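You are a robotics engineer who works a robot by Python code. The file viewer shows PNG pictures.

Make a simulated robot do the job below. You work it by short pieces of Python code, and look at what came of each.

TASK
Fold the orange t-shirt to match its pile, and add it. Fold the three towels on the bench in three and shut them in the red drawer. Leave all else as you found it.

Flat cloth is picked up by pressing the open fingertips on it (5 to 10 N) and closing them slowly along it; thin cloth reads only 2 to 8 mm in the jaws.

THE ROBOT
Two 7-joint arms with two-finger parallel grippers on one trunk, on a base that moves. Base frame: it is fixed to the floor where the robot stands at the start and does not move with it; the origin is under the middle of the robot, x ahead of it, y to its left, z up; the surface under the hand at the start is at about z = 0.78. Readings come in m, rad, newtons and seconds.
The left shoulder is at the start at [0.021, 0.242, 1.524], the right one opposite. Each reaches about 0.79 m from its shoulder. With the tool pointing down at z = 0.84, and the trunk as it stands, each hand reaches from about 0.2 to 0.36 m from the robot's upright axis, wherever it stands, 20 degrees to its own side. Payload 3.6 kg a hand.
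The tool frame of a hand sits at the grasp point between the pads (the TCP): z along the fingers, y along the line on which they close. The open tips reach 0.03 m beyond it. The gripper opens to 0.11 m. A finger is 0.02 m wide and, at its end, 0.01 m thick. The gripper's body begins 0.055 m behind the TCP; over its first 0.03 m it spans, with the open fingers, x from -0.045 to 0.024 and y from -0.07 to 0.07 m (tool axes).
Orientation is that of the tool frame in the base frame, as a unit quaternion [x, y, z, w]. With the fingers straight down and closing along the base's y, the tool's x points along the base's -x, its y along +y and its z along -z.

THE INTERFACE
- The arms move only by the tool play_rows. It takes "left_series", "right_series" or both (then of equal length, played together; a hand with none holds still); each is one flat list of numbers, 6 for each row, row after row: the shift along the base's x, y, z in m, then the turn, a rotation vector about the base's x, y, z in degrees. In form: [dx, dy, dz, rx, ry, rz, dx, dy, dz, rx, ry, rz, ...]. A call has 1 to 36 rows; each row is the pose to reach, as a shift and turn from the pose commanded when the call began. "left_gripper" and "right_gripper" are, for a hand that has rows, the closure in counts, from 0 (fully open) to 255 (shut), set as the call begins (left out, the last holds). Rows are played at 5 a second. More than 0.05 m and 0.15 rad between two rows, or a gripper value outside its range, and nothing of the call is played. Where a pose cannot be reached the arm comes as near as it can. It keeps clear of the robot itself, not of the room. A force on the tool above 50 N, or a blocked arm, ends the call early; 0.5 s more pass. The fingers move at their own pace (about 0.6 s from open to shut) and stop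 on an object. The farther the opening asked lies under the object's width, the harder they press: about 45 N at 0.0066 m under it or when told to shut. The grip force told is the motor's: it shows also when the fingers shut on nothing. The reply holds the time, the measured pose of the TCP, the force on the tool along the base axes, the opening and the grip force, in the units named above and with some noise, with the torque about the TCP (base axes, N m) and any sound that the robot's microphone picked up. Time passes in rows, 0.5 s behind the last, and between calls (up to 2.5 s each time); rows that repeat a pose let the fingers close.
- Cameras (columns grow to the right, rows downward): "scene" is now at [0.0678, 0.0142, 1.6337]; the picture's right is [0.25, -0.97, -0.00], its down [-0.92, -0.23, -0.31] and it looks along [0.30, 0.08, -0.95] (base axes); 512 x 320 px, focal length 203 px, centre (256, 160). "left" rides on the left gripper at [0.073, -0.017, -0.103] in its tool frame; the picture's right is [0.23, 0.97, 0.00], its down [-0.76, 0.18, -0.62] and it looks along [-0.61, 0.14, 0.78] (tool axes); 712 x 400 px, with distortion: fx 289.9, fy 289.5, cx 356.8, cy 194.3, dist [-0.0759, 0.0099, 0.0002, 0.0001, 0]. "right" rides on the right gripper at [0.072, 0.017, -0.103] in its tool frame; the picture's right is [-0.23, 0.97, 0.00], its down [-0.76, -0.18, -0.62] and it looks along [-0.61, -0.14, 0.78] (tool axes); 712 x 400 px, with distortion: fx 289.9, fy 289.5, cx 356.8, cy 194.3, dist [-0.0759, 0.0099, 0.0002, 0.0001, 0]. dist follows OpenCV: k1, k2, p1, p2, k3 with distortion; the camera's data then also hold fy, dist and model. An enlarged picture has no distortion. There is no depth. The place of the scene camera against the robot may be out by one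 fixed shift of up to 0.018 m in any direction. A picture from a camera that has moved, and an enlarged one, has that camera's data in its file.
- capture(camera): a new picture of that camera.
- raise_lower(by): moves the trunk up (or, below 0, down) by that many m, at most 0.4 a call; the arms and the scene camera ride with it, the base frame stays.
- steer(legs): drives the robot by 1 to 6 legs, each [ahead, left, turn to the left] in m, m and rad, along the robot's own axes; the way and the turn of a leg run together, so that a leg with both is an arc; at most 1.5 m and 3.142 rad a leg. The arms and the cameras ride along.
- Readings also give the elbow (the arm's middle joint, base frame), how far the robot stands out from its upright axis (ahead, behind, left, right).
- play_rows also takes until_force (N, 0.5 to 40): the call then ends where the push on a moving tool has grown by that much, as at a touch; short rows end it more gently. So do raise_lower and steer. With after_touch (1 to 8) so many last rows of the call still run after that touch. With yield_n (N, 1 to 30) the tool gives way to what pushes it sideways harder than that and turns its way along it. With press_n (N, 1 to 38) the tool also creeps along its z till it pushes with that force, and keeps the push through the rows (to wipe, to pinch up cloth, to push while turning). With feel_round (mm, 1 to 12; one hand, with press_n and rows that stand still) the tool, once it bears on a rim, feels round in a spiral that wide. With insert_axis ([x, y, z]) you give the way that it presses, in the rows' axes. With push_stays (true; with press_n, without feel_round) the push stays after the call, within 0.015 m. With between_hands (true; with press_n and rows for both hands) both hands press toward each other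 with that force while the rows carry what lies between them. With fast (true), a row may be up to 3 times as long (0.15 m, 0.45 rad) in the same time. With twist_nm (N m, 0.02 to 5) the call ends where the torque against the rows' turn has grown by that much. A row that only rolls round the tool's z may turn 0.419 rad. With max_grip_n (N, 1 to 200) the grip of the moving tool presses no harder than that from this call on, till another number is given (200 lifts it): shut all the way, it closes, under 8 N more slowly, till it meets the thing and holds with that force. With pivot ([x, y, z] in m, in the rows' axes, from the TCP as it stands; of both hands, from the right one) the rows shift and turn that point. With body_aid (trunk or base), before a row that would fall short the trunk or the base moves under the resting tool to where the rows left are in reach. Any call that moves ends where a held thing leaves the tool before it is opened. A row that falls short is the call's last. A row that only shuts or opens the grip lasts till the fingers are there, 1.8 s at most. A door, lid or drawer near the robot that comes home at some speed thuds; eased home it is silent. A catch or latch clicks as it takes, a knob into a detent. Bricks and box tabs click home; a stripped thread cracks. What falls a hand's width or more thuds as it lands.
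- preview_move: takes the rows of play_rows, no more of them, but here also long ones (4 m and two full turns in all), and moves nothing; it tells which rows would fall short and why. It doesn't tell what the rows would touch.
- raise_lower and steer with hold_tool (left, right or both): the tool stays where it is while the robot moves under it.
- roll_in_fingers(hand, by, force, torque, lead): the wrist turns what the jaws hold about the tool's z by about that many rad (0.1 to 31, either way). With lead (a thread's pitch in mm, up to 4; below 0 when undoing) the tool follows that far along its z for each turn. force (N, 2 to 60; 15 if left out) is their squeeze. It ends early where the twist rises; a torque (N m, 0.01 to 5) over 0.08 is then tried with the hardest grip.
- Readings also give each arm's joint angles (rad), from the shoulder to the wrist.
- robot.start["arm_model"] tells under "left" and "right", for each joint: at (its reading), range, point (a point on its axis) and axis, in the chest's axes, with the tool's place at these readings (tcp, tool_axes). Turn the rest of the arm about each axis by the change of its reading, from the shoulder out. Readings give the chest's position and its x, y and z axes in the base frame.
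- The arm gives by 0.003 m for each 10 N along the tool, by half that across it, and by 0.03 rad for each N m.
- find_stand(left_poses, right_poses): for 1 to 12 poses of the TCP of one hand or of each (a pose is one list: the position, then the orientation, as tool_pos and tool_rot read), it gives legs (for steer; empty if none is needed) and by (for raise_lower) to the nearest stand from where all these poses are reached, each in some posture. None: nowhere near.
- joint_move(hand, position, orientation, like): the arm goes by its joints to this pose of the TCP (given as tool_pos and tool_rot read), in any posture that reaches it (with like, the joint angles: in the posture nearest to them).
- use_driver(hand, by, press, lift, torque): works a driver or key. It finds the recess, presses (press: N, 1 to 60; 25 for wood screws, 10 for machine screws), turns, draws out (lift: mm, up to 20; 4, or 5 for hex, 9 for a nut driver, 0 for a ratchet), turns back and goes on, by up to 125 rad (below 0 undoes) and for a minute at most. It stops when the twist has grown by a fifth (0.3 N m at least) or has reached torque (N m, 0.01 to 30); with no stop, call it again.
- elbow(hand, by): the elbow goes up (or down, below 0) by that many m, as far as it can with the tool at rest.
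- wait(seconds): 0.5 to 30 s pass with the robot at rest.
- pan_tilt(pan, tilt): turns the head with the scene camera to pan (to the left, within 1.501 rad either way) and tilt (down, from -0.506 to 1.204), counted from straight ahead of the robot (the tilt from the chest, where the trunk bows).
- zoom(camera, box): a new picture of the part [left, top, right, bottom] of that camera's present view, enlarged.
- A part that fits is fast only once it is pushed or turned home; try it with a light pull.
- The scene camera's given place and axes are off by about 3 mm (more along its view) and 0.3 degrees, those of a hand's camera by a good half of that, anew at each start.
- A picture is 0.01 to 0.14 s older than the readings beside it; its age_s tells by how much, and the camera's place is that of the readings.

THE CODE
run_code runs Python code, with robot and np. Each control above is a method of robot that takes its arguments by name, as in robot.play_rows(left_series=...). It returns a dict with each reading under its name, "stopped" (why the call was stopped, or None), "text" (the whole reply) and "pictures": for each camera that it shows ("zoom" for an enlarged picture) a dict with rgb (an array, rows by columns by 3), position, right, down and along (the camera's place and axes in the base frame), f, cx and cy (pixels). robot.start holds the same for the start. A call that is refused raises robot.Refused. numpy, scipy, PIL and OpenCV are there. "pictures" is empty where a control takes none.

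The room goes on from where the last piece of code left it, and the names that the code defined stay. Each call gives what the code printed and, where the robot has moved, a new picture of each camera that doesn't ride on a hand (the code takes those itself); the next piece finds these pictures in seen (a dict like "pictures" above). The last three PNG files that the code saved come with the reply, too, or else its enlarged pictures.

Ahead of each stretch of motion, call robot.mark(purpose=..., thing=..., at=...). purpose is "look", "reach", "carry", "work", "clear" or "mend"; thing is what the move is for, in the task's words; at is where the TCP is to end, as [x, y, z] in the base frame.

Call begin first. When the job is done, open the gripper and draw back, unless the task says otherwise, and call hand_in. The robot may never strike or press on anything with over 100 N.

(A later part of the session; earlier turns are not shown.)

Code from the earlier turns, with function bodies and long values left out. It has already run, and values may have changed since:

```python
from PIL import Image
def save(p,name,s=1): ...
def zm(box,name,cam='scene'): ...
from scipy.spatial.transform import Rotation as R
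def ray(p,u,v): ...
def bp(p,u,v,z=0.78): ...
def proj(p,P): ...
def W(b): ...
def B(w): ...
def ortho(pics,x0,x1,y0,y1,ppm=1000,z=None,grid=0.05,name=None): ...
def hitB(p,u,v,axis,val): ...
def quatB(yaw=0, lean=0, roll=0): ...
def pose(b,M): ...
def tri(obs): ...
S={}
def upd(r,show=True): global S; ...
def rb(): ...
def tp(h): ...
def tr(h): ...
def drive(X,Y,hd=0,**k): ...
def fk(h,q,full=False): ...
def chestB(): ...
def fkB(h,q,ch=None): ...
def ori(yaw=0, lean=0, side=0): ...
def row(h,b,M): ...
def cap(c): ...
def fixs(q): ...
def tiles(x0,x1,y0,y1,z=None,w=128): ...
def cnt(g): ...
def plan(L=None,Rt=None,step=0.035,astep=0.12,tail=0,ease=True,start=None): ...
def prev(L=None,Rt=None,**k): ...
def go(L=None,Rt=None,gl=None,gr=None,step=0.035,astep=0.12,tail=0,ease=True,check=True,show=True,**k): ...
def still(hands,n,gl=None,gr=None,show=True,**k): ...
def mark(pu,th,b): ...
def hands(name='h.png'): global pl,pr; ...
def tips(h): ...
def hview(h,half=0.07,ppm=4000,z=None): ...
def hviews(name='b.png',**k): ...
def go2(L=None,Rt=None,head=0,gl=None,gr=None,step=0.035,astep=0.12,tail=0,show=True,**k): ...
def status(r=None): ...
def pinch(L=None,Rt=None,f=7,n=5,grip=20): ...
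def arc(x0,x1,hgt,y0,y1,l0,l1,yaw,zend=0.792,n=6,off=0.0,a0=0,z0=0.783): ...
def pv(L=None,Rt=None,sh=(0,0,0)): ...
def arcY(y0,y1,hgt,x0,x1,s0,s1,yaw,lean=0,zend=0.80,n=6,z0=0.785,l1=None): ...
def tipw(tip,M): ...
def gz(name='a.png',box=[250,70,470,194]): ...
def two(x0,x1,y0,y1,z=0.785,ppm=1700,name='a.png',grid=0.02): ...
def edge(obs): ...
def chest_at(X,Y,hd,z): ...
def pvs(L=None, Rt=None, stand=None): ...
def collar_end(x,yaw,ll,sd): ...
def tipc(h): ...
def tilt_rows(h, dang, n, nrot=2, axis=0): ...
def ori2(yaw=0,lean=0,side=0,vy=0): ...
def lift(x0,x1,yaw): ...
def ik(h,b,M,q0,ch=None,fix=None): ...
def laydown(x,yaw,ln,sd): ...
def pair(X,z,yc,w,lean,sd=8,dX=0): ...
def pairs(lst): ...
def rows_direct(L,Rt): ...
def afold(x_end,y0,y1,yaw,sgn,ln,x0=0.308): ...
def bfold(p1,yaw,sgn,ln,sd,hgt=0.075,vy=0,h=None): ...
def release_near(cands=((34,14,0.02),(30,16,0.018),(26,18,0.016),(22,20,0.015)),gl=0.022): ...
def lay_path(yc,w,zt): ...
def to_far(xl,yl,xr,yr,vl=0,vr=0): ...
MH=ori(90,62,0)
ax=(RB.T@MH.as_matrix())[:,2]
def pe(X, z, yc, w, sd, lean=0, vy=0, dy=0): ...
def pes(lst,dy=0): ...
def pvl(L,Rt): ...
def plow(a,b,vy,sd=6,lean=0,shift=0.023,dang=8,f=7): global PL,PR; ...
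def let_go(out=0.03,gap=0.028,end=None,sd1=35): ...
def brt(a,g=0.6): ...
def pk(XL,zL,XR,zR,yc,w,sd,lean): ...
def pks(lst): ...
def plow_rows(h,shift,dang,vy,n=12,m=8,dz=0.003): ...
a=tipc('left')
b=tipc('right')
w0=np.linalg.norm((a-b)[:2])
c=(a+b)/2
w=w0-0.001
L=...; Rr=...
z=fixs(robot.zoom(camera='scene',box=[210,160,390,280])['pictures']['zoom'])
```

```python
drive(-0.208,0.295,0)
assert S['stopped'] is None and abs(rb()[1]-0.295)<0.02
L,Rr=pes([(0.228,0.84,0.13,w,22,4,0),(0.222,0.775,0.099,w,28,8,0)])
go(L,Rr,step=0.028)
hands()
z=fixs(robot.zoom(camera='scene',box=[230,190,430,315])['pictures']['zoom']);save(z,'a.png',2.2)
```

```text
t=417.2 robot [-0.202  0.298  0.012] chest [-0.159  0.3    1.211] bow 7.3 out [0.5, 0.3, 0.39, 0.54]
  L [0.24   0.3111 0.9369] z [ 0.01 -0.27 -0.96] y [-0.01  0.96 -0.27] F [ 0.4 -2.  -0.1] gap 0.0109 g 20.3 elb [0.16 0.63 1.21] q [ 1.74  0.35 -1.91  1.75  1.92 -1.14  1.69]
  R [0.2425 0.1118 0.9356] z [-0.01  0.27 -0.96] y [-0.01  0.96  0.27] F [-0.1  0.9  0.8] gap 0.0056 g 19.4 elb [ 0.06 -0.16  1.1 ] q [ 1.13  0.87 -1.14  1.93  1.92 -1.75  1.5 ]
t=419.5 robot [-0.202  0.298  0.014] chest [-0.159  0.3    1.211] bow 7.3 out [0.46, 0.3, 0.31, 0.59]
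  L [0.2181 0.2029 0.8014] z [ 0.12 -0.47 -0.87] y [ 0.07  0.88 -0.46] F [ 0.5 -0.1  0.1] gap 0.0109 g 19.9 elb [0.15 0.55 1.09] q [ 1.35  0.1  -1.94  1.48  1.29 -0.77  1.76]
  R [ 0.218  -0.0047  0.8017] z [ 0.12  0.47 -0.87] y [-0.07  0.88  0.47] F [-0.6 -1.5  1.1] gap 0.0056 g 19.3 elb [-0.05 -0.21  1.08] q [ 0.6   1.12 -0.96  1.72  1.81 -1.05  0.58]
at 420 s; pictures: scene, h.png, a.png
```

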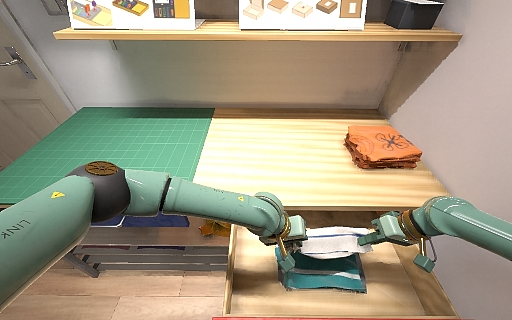

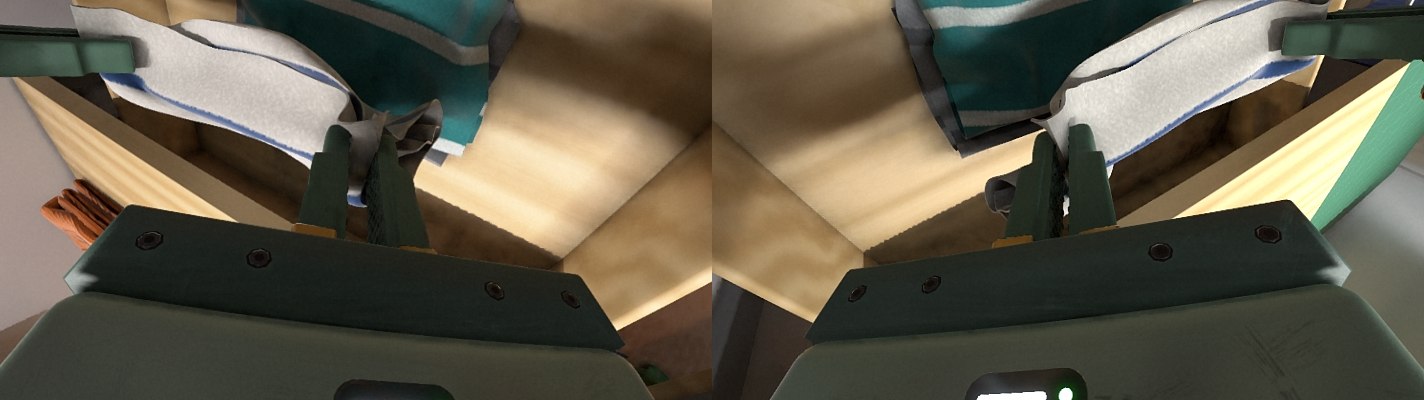

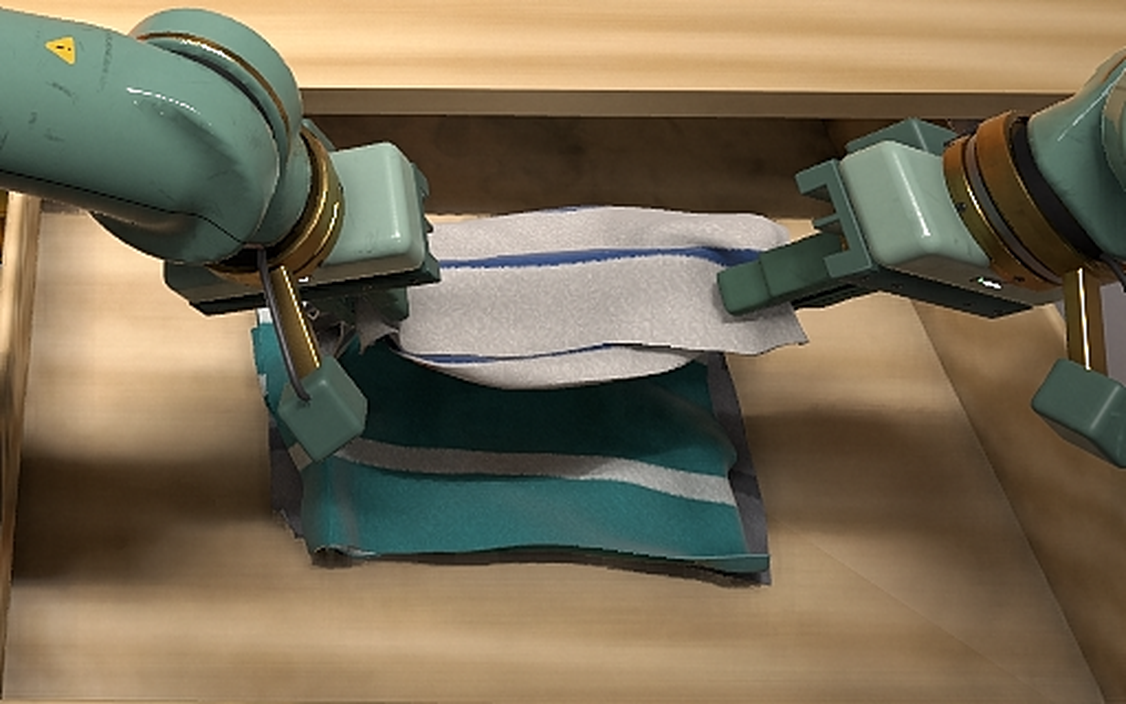

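```python
z4=robot.zoom(camera='left',box=[290,60,480,215])['pictures']['zoom']
Image.fromarray(brt(z4['rgb'],0.6)).resize((int(z4['rgb'].shape[1]*1.8),int(z4['rgb'].shape[0]*1.8)),Image.LANCZOS).save('b.png')
z3=robot.zoom(camera='right',box=[250,70,440,225])['pictures']['zoom']
Image.fromarray(brt(z3['rgb'],0.6)).resize((int(z3['rgb'].shape[1]*1.8),int(z3['rgb'].shape[0]*1.8)),Image.LANCZOS).save('h.png')
z2=fixs(robot.zoom(camera='scene',box=[268,228,328,266])['pictures']['zoom']);Image.fromarray(brt(z2['rgb'],0.65)).resize((1280,800),Image.LANCZOS).save('a.png')
```

```text
at 420 s; pictures: b.png, h.png, a.png
```

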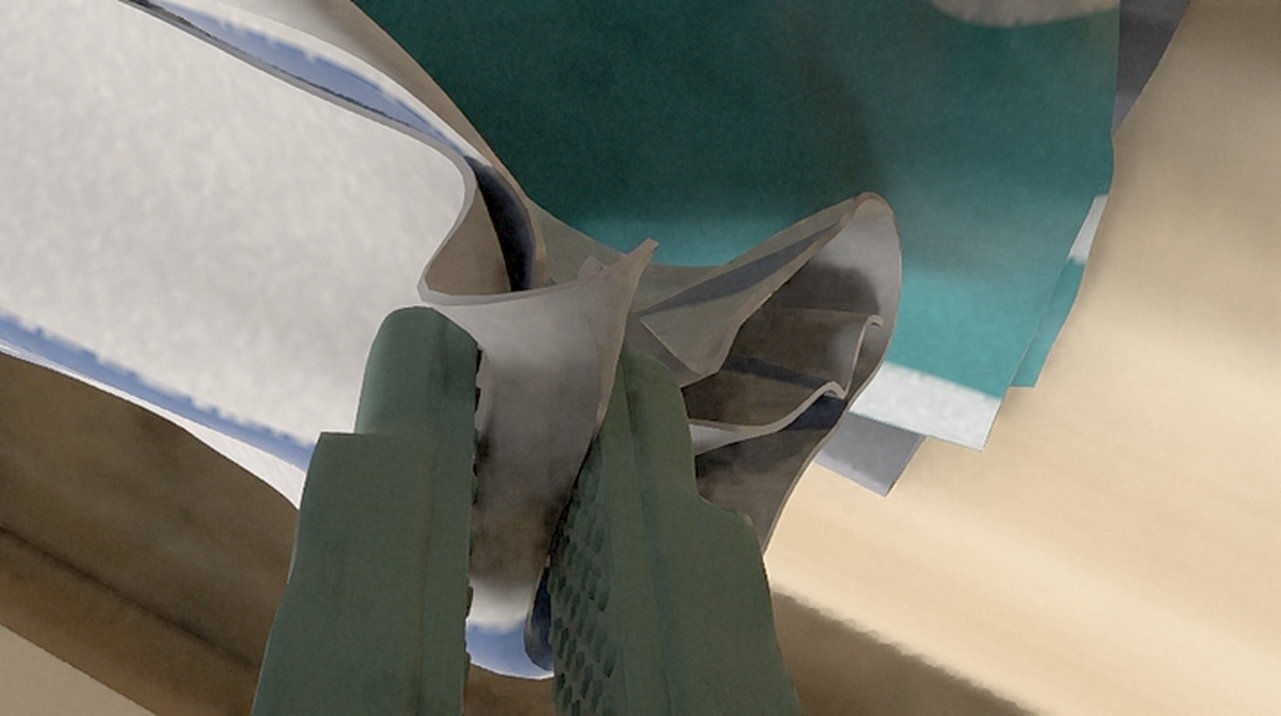

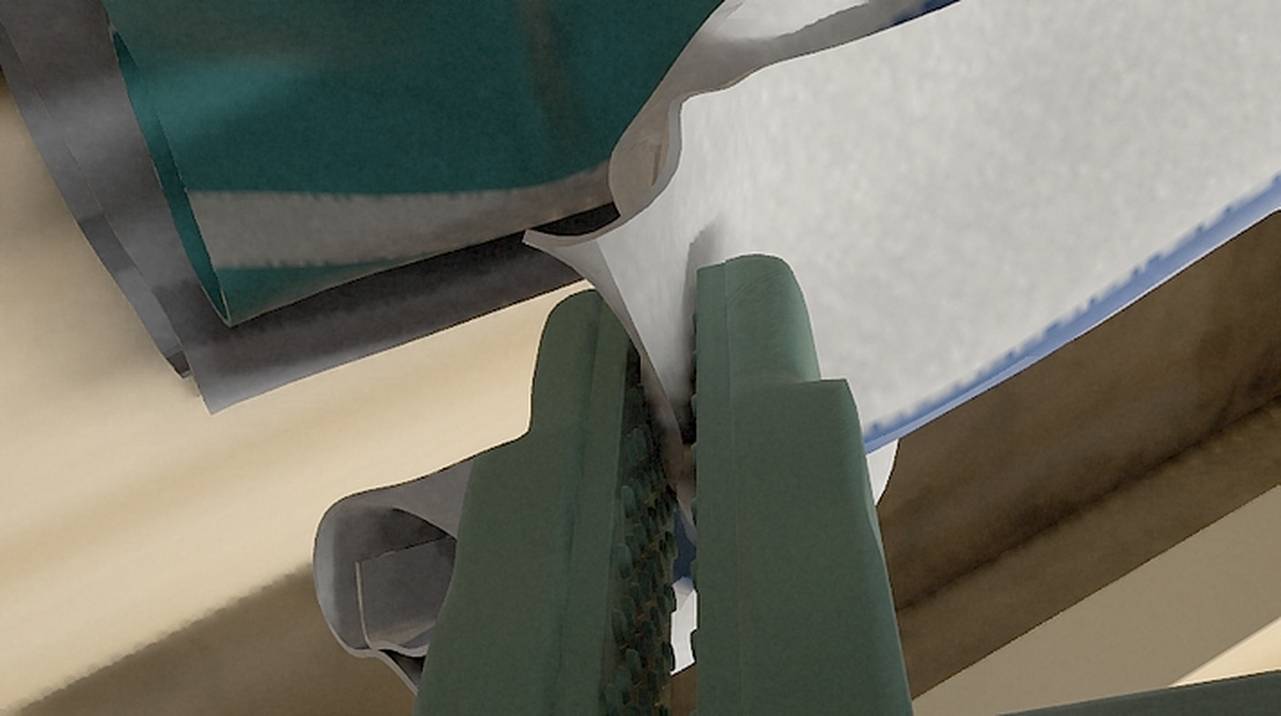

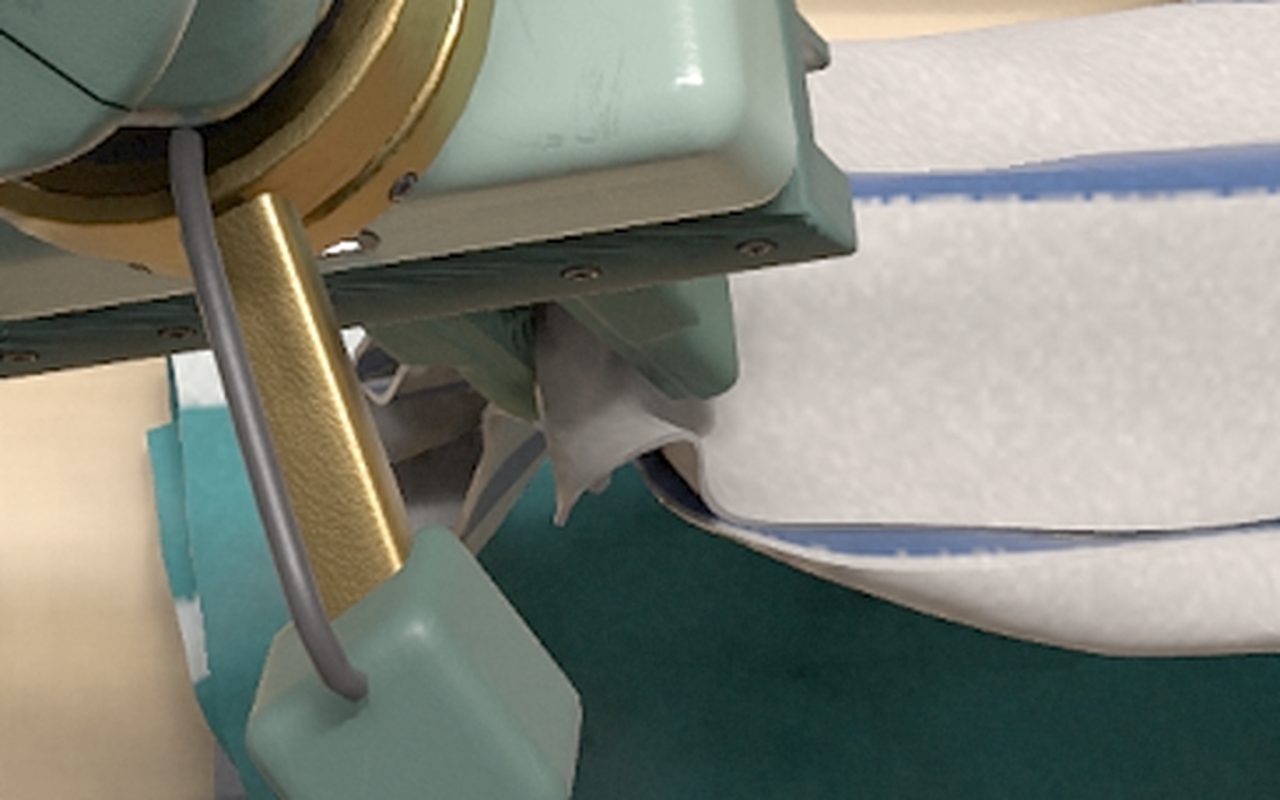

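```python
w=w0+0.002
L,Rr=pks([(0.226,0.74,0.222,0.74,0.098,w,31,9),(0.219,0.712,0.215,0.712,0.098,w+0.001,33,8),(0.198,0.682,0.196,0.682,0.098,w+0.002,37,4),(0.175,0.663,0.175,0.661,0.098,w+0.003,40,0)])
go(L,Rr,step=0.018)
hands()
T=tiles(0.10,0.36,-0.10,0.30,z=0.645,w=80);ortho(T,0.10,0.36,-0.10,0.30,ppm=2600,z=0.645,grid=0.02,name='a.png')
```

```text
t=422.2 robot [-0.202  0.298  0.014] chest [-0.159  0.3    1.211] bow 7.3 out [0.43, 0.3, 0.32, 0.54]
  L [0.1747 0.2095 0.6863] z [ 0.01 -0.64 -0.77] y [ 0.    0.77 -0.64] F [ 0.4 -0.8  0.1] gap 0.0109 g 20.9 elb [0.1  0.55 1.01] q [ 1.06  0.09 -1.99  1.16  1.6  -0.33  1.05]
  R [ 0.1749 -0.0129  0.6839] z [ 0.    0.64 -0.77] y [-0.    0.77  0.64] F [-0.4 -1.3  1.9] gap 0.0056 g 18.6 elb [-0.05 -0.17  1.01] q [ 0.43  0.88 -0.89  1.21  2.18 -1.13  0.04]
at 422 s; pictures: scene, h.png, a.png
```

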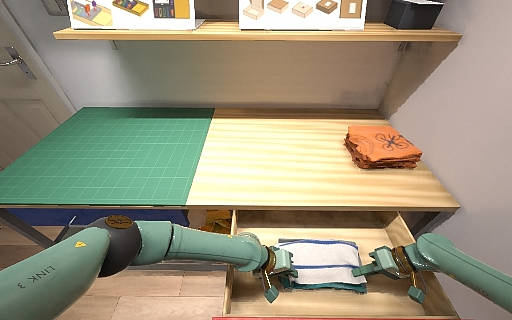

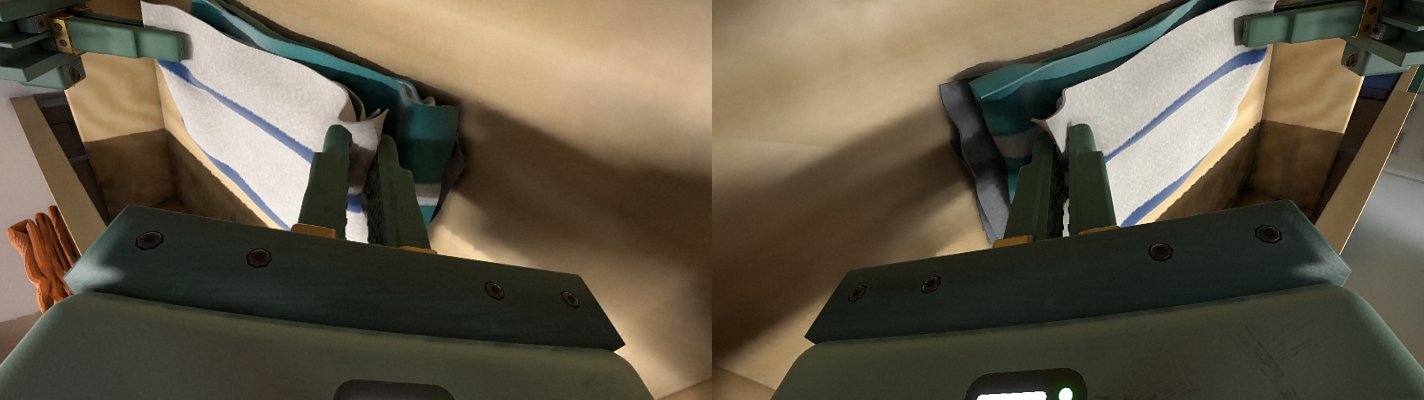

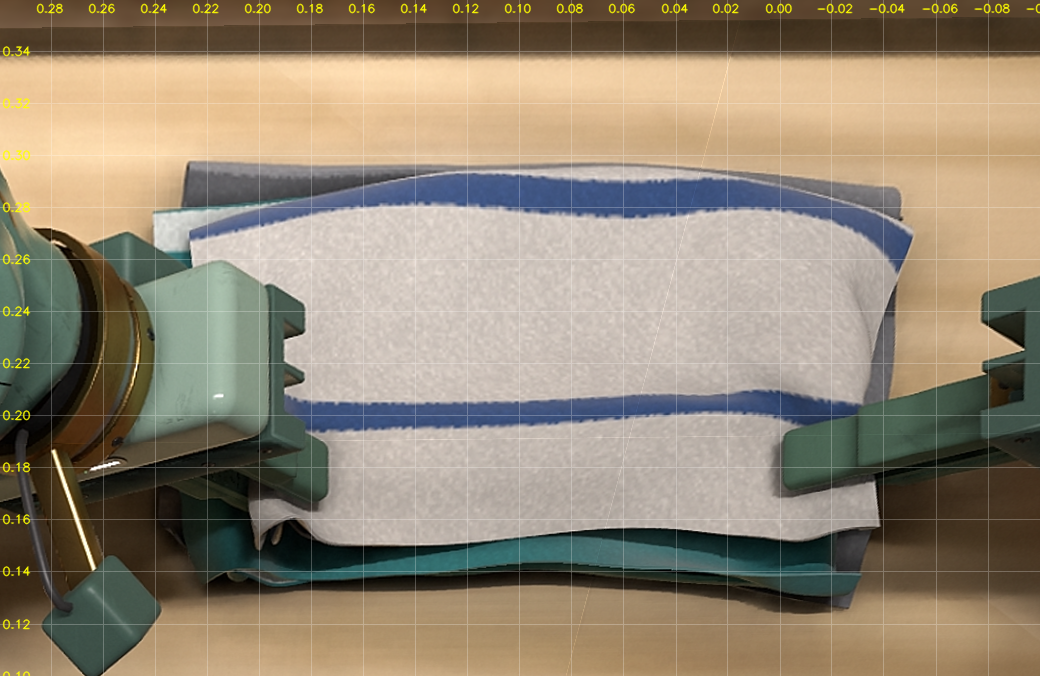

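```python
L,Rr=pks([(0.167,0.665,0.167,0.663,0.098,w+0.005,42,0)])
go(L,Rr,step=0.01,show=False)
def let_go(out=0.036,gap=0.028,endL=None,endR=None):
    a=tipc('left');b=tipc('right');c=(a+b)/2;ww=a[1]-b[1]
    L,Rr=pes([(c[0],c[2]+0.008,c[1],ww+0.01,42,0,0),(c[0],c[2]+0.018,c[1],ww+2*out,40,0,0),(c[0]+0.012,c[2]+0.07,c[1],ww+2*out+0.016,28,0,0)])
    L+=endL;Rr+=endR
    o=plan(L,Rr,step=0.03,astep=0.12)
    t=robot.preview_move(**o)['text']
    if 'every row is in reach' not in t: raise RuntimeError(t)
    for k in list(o):
        r_=np.array(o[k]).reshape(-1,6);hd=np.array([[0,0,0.003,0,0,0],[0,0,0.005,0,0,0]])
        r_[:,2]=np.maximum(r_[:,2],0.005)
        o[k]=[float(x) for x in np.vstack([hd,r_]).ravel()]
    return upd(robot.play_rows(**o,left_gripper=cnt(gap),right_gripper=cnt(gap)))
mark('clear','white towel',[0.2,0.17,0.89])
let_go(gap=0.032,endL=[tipw([0.20,0.40,0.87],ori2(0,0,-12,0))],endR=[tipw([0.20,-0.04,0.86],ori2(0,0,16,0))])
hands()
T=tiles(0.10,0.36,-0.10,0.30,z=0.645,w=80);ortho(T,0.10,0.36,-0.10,0.30,ppm=2600,z=0.645,grid=0.02,name='a.png')
```

```text
t=426.8 robot [-0.202  0.298  0.014] chest [-0.158  0.3    1.21 ] bow 7.3 out [0.46, 0.3, 0.46, 0.61]
  L [0.1998 0.4062 0.8996] z [-0.   -0.21 -0.98] y [-0.    0.98 -0.21] F [0.4 0.  0.2] gap 0.0319 g 0.0 elb [0.13 0.69 1.22] q [ 1.79  0.58 -2.09  2.    1.76 -1.06  1.68]
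  R [ 0.1998 -0.0496  0.8891] z [ 0.    0.28 -0.96] y [0.01 0.96 0.28] F [-0.  -0.7  1. ] gap 0.0316 g 0.1 elb [-0.05 -0.23  1.13] q [ 0.77  1.28 -0.93  1.9   1.94 -1.49  0.95]
at 427 s; pictures: scene, h.png, a.png
```

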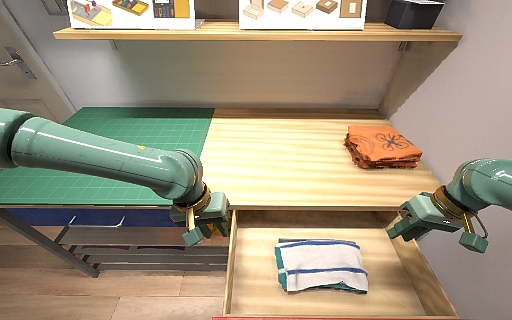

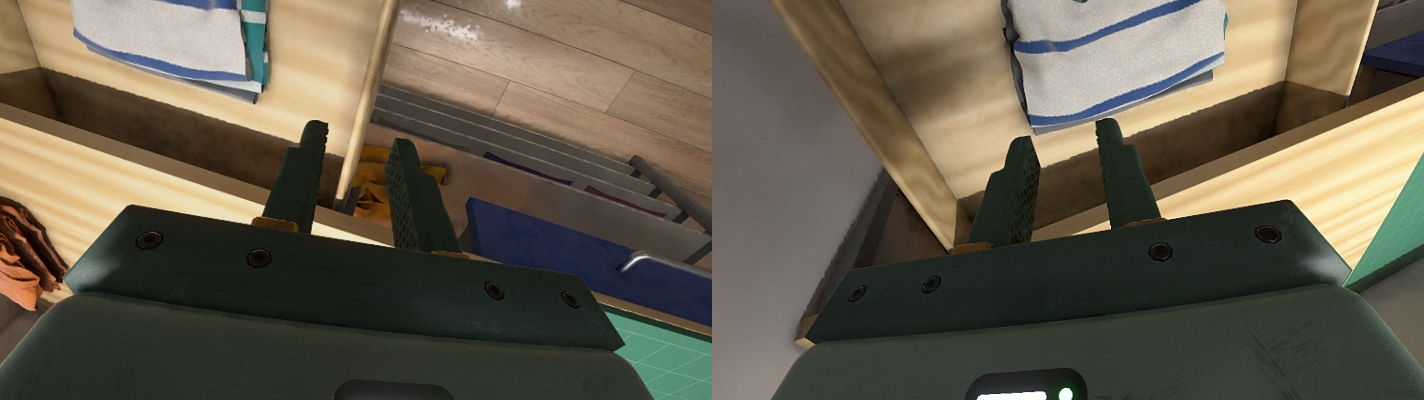

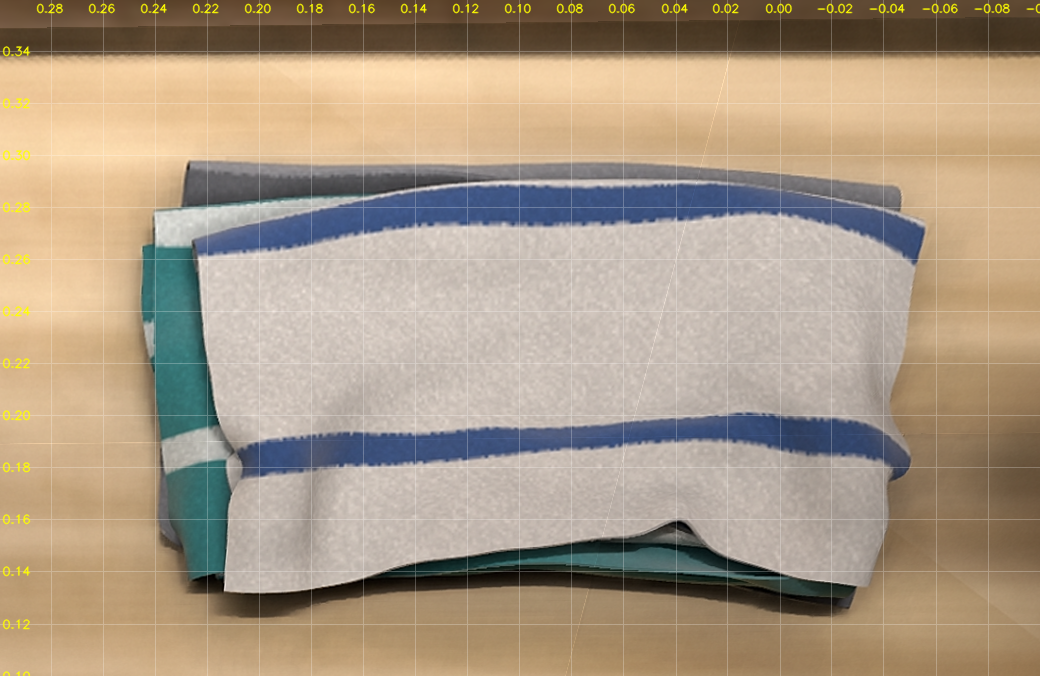

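```python
z2=fixs(robot.zoom(camera='scene',box=[268,230,378,300])['pictures']['zoom']);Image.fromarray(brt(z2['rgb'],0.8)).resize((1280,800),Image.LANCZOS).save('a.png')
z4=robot.zoom(camera='left',box=[60,0,290,115])['pictures']['zoom']
Image.fromarray(brt(z4['rgb'],0.7)).resize((int(z4['rgb'].shape[1]*1.8),int(z4['rgb'].shape[0]*1.8)),Image.LANCZOS).save('b.png')
z3=robot.zoom(camera='right',box=[275,0,525,142])['pictures']['zoom']
Image.fromarray(brt(z3['rgb'],0.7)).resize((int(z3['rgb'].shape[1]*1.8),int(z3['rgb'].shape[0]*1.8)),Image.LANCZOS).save('h.png')
print(MH.as_quat(),ax)
```

```text
[-0.52299648  0.67912477 -0.40805933  0.31424799] [ 8.82947593e-01  1.06070386e-16 -4.69471563e-01]
at 427 s; pictures: a.png, b.png, h.png
```

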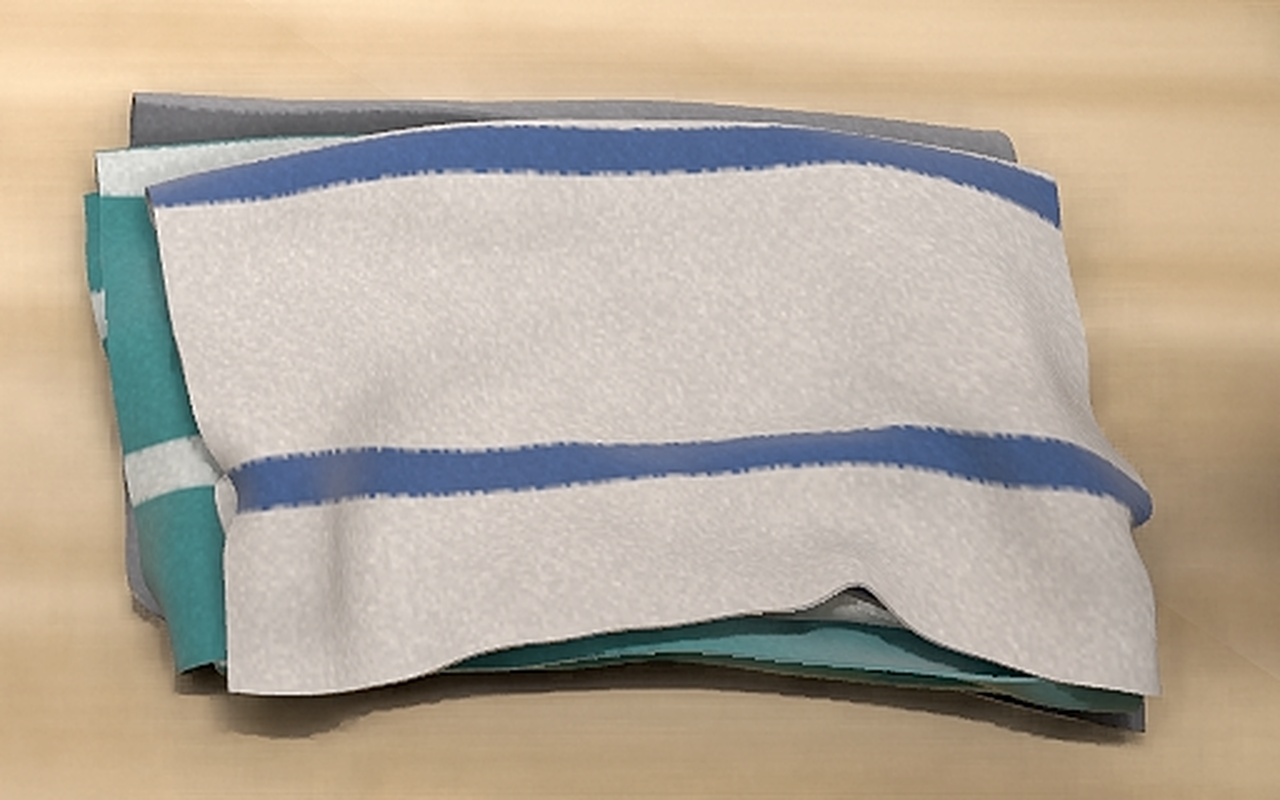

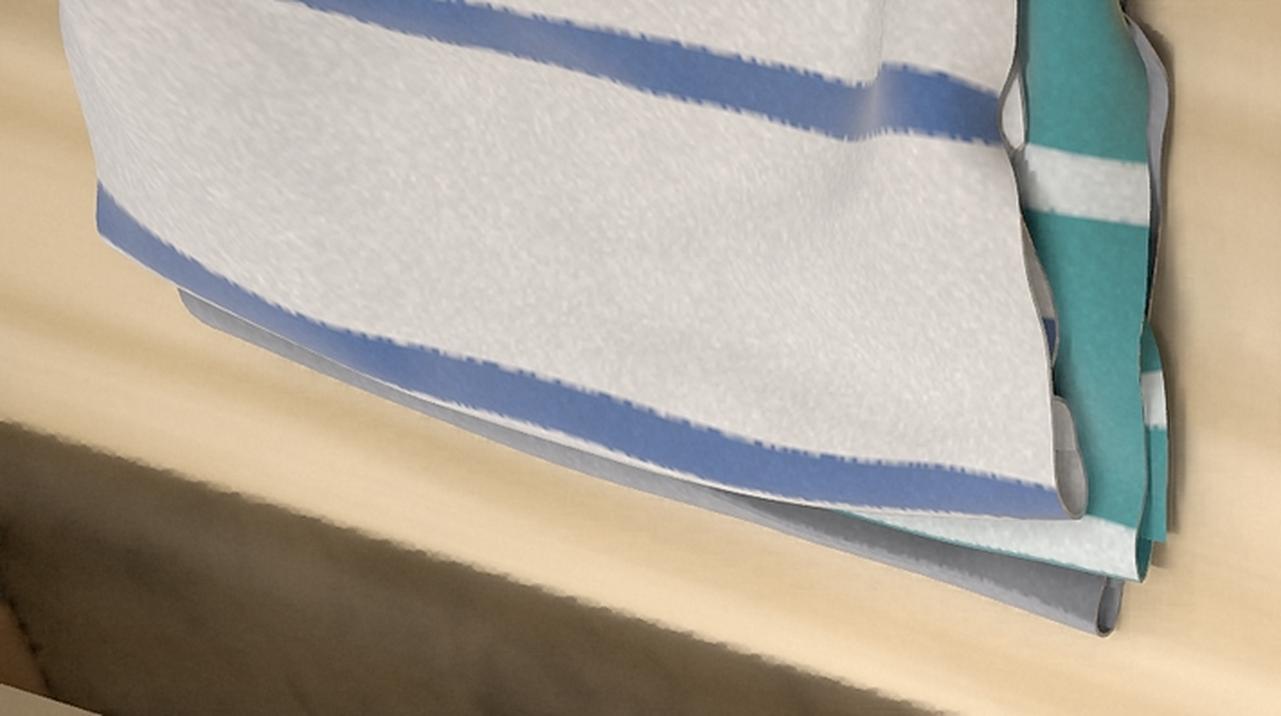

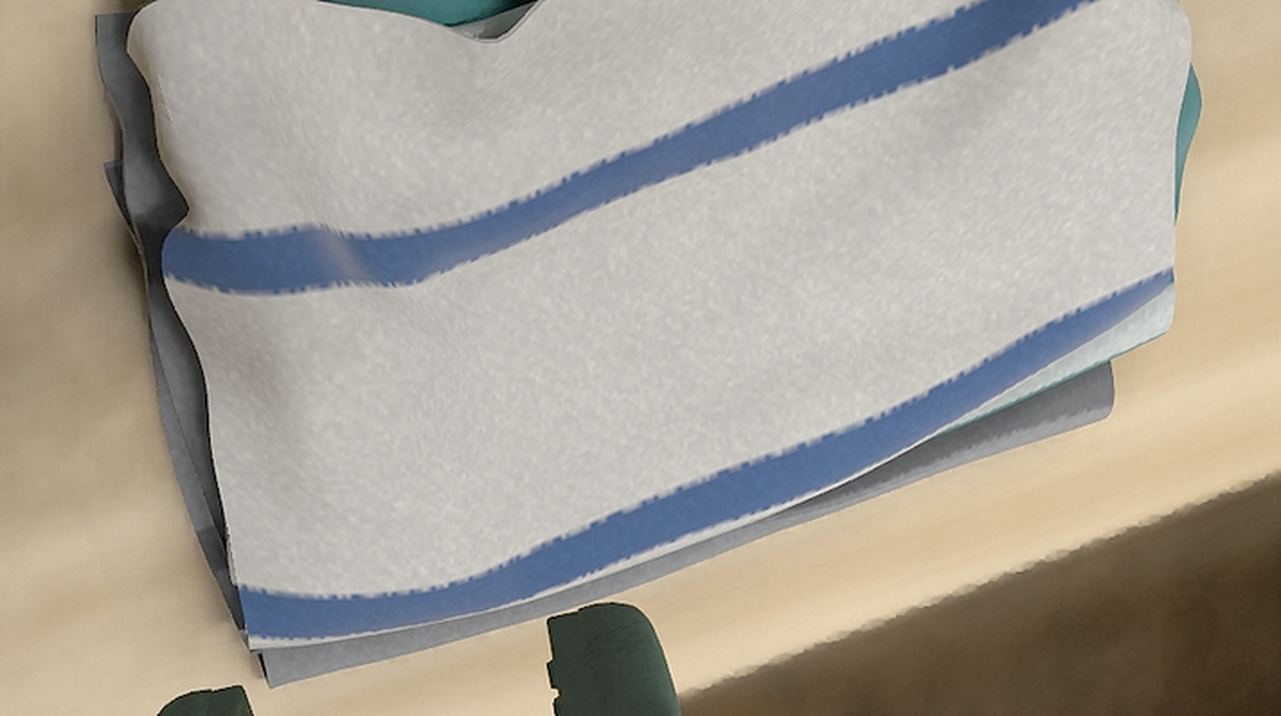

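```python
print(tri([(z2,(857/2.5,585/2.5)),(z3,(497/1.8,42/1.8))]))
print(tri([(z2,(1057/2.5,180/2.5)),(z3,(248/1.8,645/1.8)),(z4,(98/1.8,235/1.8))]))
print(tri([(z2,(148/2.5,188/2.5)),(z3,(1172/1.8,275/1.8)),(z4,(1062/1.8,515/1.8))]))
print(tri([(z2,(1150/2.5,505/2.5)),(z3,(163/1.8,262/1.8))]))
print(tri([(z2,(240/2.5,490/2.5)),(z4,(1000/1.8,120/1.8))]))
print(S['stands out'], S['chest position'])
```

```text
(array([0.15566805, 0.04473107, 0.66040262]), [array([-0.2, -0.5]), array([-0.4, -0.8])])
(array([ 0.269167  , -0.04881395,  0.65867618]), [array([-2. , -2.8]), array([0.6, 5.4]), array([ -1.6, -10.5])])
(array([0.26168238, 0.2252503 , 0.65764491]), [array([1.9, 0.4]), array([ 3.9, 13.7]), array([  4.8, -13.7])])
(array([ 0.17490747, -0.03903071,  0.66547982]), [array([-0.5, -0.9]), array([-0.9, -1.4])])
(array([0.18316852, 0.20543594, 0.64981425]), [array([ 1. , -4.1]), array([ 3. , -6.3])])
[0.46, 0.3, 0.46, 0.61] [-0.0765, 0.3306, 1.2105]
at 427 s; pictures: none, as the robot has not moved
```

```python
A=[tipw([0.07,-0.02,0.81],ori2(0,14,16,0)),tipw([0.008,0.01,0.765],ori2(0,26,14,0)),tipw([0.011,0.03,0.724],ori2(0,32,12,0))]
Pp=[tipw([0.12,0.05,0.723],ori2(0,42,9,0)),tipw([0.24,0.06,0.721],ori2(0,52,5,0)),tipw([0.345,0.06,0.720],ori2(0,56,3,0))]
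ok=prev(None,A+Pp,step=0.035)
if ok:
    mark('reach','red drawer',A[-1][0])
    go(None,A,gr=0.0,step=0.03)
    hands()
```

```text
preview 19 rows: every row is in reach
t=429.5 robot [-0.202  0.298  0.014] chest [-0.159  0.3    1.21 ] bow 7.3 out [0.45, 0.3, 0.46, 0.6]
  L [0.2    0.4063 0.8994] z [-0.   -0.21 -0.98] y [-0.    0.98 -0.21] F [ 0.   0.  -0.1] gap 0.0319 g 0.0 elb [0.13 0.69 1.22] q [ 1.78  0.58 -2.09  1.99  1.76 -1.06  1.68]
  R [-0.0049  0.0239  0.7493] z [ 0.52  0.2  -0.83] y [-0.12  0.98  0.17] F [-0.  -3.   0.9] gap 0.0 g 35.3 elb [-0.13 -0.23  1.09] q [ 0.12  1.29 -1.44  2.25 -0.35 -0.96  2.14]
at 429 s; pictures: scene, h.png
```

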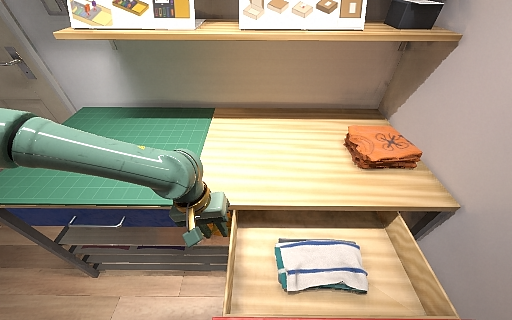

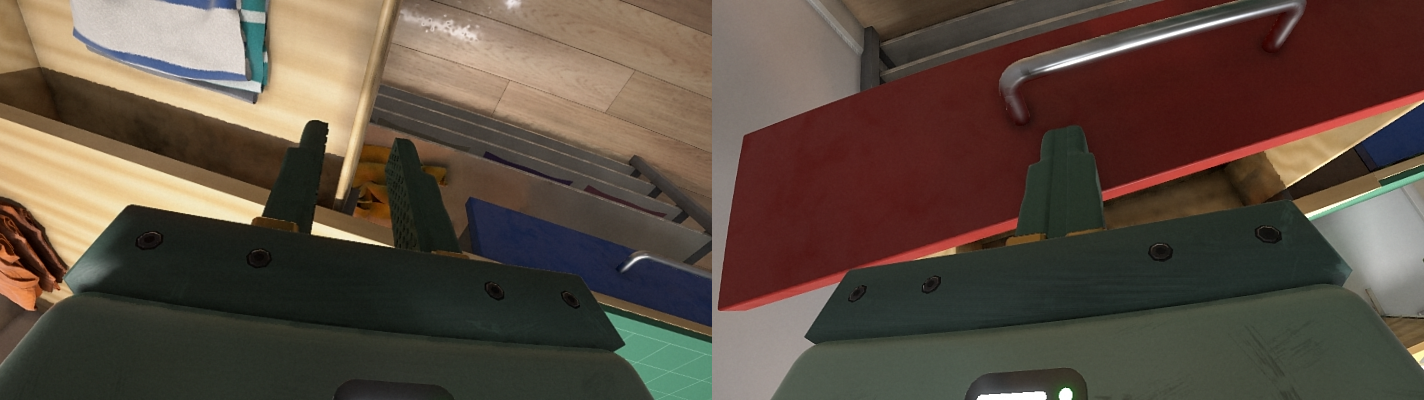

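```python
mark('work','red drawer',tipw([0.345,0.05,0.720],ori2(0,56,3,0))[0])
go(None,[tipw([0.12,0.04,0.723],ori2(0,42,9,0)),tipw([0.24,0.05,0.721],ori2(0,52,5,0)),tipw([0.315,0.05,0.720],ori2(0,56,3,0))],step=0.02)
print(S['text'].split('\n')[0:2],[l for l in S['text'].split('\n') if 'sound' in l or 'heard' in l or 'stop' in l])
if S['stopped'] is None and abs(S['right_wrist_force'][0])<20:
    r=go(None,[tipw([0.354,0.05,0.720],ori2(0,56,3,0))],step=0.005,ease=False,until_force=12)
    print(tipc('right'),r['stopped']);print(r['text'][:900])
hands()
```

```text
t=433.4 robot [-0.202  0.298  0.014] chest [-0.159  0.3    1.211] bow 7.3 out [0.52, 0.3, 0.46, 0.52]
  L [0.1998 0.4062 0.8994] z [-0.   -0.21 -0.98] y [-0.    0.98 -0.21] F [-0.2 -0.3 -0.3] gap 0.0319 g 0.0 elb [0.13 0.69 1.22] q [ 1.78  0.58 -2.1   1.99  1.76 -1.06  1.68]
  R [0.2898 0.0491 0.7368] z [ 0.82  0.05 -0.57] y [-0.04  1.    0.03] F [-3.6 -4.  -0.2] gap 0.0 g 35.2 elb [-0.03 -0.15  1.  ] q [ 0.56  0.8  -1.28  1.63 -0.23 -0.88  1.93]
['time: 433.4', 'left_tool_pos: [0.2969, 0.3417, 0.8994]'] []
STOPPED: stopped in row 8 (right hand): the force on the tool changed by as much as was asked; the commanded pose now lies on the row's line, as far along as the tool got
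  NOTE: heard: thud | stopped in row 8 (right hand): the force on the tool changed by as much as was asked; the commanded pose now lies on the row's line, as far along as the tool got
t=435.9 robot [-0.202  0.298  0.014] chest [-0.159  0.3    1.211] bow 7.3 out [0.56, 0.3, 0.46, 0.51]
  L [0.1995 0.4063 0.8995] z [-0.   -0.21 -0.98] y [-0.    0.98 -0.21] F [ 0.   0.2 -0.1] gap 0.0319 g 0.0 elb [0.13 0.69 1.22] q [ 1.78  0.58 -2.09  1.99  1.76 -1.06  1.68]
  R [0.3243 0.0485 0.7371] z [ 0.83  0.06 -0.55] y [-0.05  1.    0.03] F [-7.  -5.1  2. ] gap 0.0 g 34.7 elb [-0.01 -0.13  1.  ] q [ 0.64  0.76 -1.3   1.52 -0.23 -0.79  1.91]
[0.34922087 0.05025075 0.72054877] stopped in row 8 (right hand): the force on the tool changed by as much as was asked; the commanded pose now lies on the row's line, as far along as the tool got
time: 435.9
left_tool_pos: [0.2967, 0.3419, 0.8995]
left_tool_rot: [0.126, 0.987, -0.103, -0.014]
left_wrist_force: [0.1, 0.2, -0.1]
left_torque: [-0.03, 0.01, -0.02]
left_finger_gap: 0.0319
left_gripper_force: 0.0
left_joint angles: [1.785, 0.578, -2.094, 1.993, 1.761, -1.056, 1.682]
left_elbow: [0.3049, 0.6372, 1.2182]
right_tool_pos: [0.3259, -0.0359, 0.7371]
right_tool_rot: [0.1, 0.875, -0.036, 0.472]
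right_wrist_force: [-8.1, -3.1, 2.0]
right_torque: [0.33, 0.1, 0.44]
right_finger_gap: 0.0
right_gripper_force: 34.7
right_joint angles: [0.641, 0.756, -1.3, 1.515, -0.227, -0.792, 1.909]
right_elbow: [-0.041, -0.1269, 0.998]
right joints allow a turn about the tool's z of: [3.316, -5.934]
trunk travel left (down, up): [-0.324, 0.439]
robot x, y, heading: [-0.1193, 0.3397, -0.244]
stands out: [0.56, 0.3, 0.46, 0.51]
chest position: [-0.0773, 0.3312, 1.211]
chest axes: [[0.9615, -0.244,
at 436 s; pictures: scene, h.png
```

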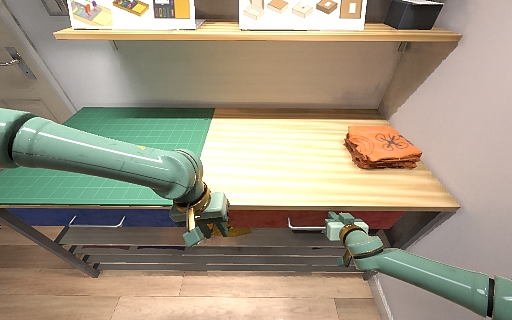

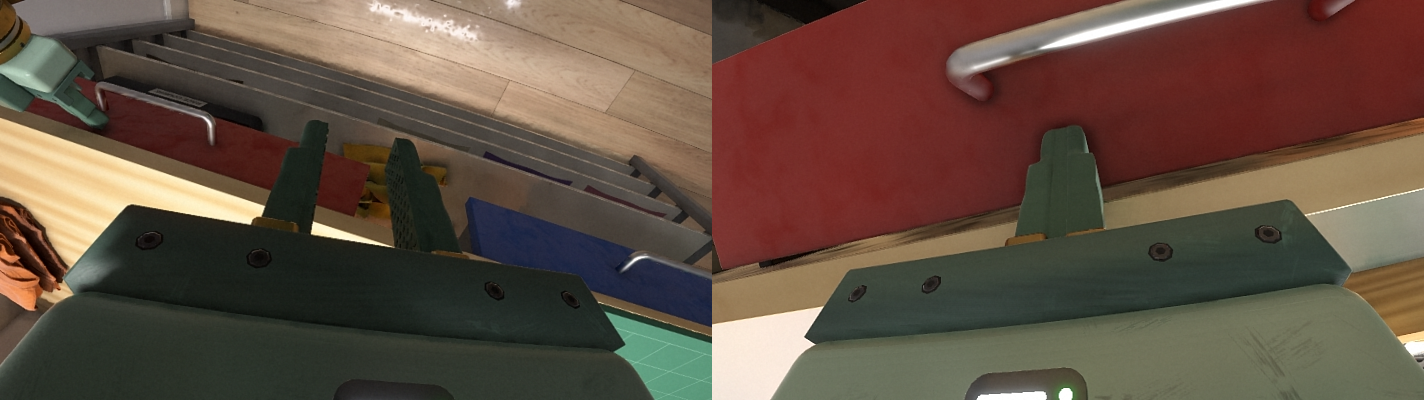

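```python
mark('clear','red drawer',[0.16,0.02,0.89])
go(None,[tipw([0.27,0.05,0.75],ori2(0,48,4,0))],step=0.03,show=False)
go([tipw([0.185,0.44,0.885],ori2(0,5,-10,0))],[tipw([0.18,0.03,0.865],ori2(0,18,8,0))],gl=0.11,gr=0.11,step=0.035)
p=fixs(cap('scene'));save(p,'s.png',2.5)
z5=fixs(robot.zoom(camera='scene',box=[40,195,420,250])['pictures']['zoom'])
z6=fixs(robot.zoom(camera='scene',box=[325,112,440,182])['pictures']['zoom']);save(z6,'a.png',2.2)
hands()
```

```text
t=439.0 robot [-0.202  0.298  0.014] chest [-0.159  0.3    1.21 ] bow 7.3 out [0.42, 0.3, 0.5, 0.6]
  L [0.1827 0.4453 0.914 ] z [ 0.09 -0.17 -0.98] y [ 0.01  0.99 -0.17] F [ 0.   0.  -0.1] gap 0.11 g 0.0 elb [0.11 0.73 1.23] q [ 1.85  0.71 -2.14  2.17  1.61 -1.1   1.79]
  R [0.1698 0.0246 0.8938] z [ 0.3   0.15 -0.94] y [-0.05  0.99  0.14] F [ 0.2 -1.8  0.5] gap 0.11 g 0.1 elb [-0.05 -0.23  1.14] q [ 0.94  1.3  -1.28  2.34  1.27 -1.31  1.46]
at 439 s; pictures: scene, s.png, a.png, h.png
```

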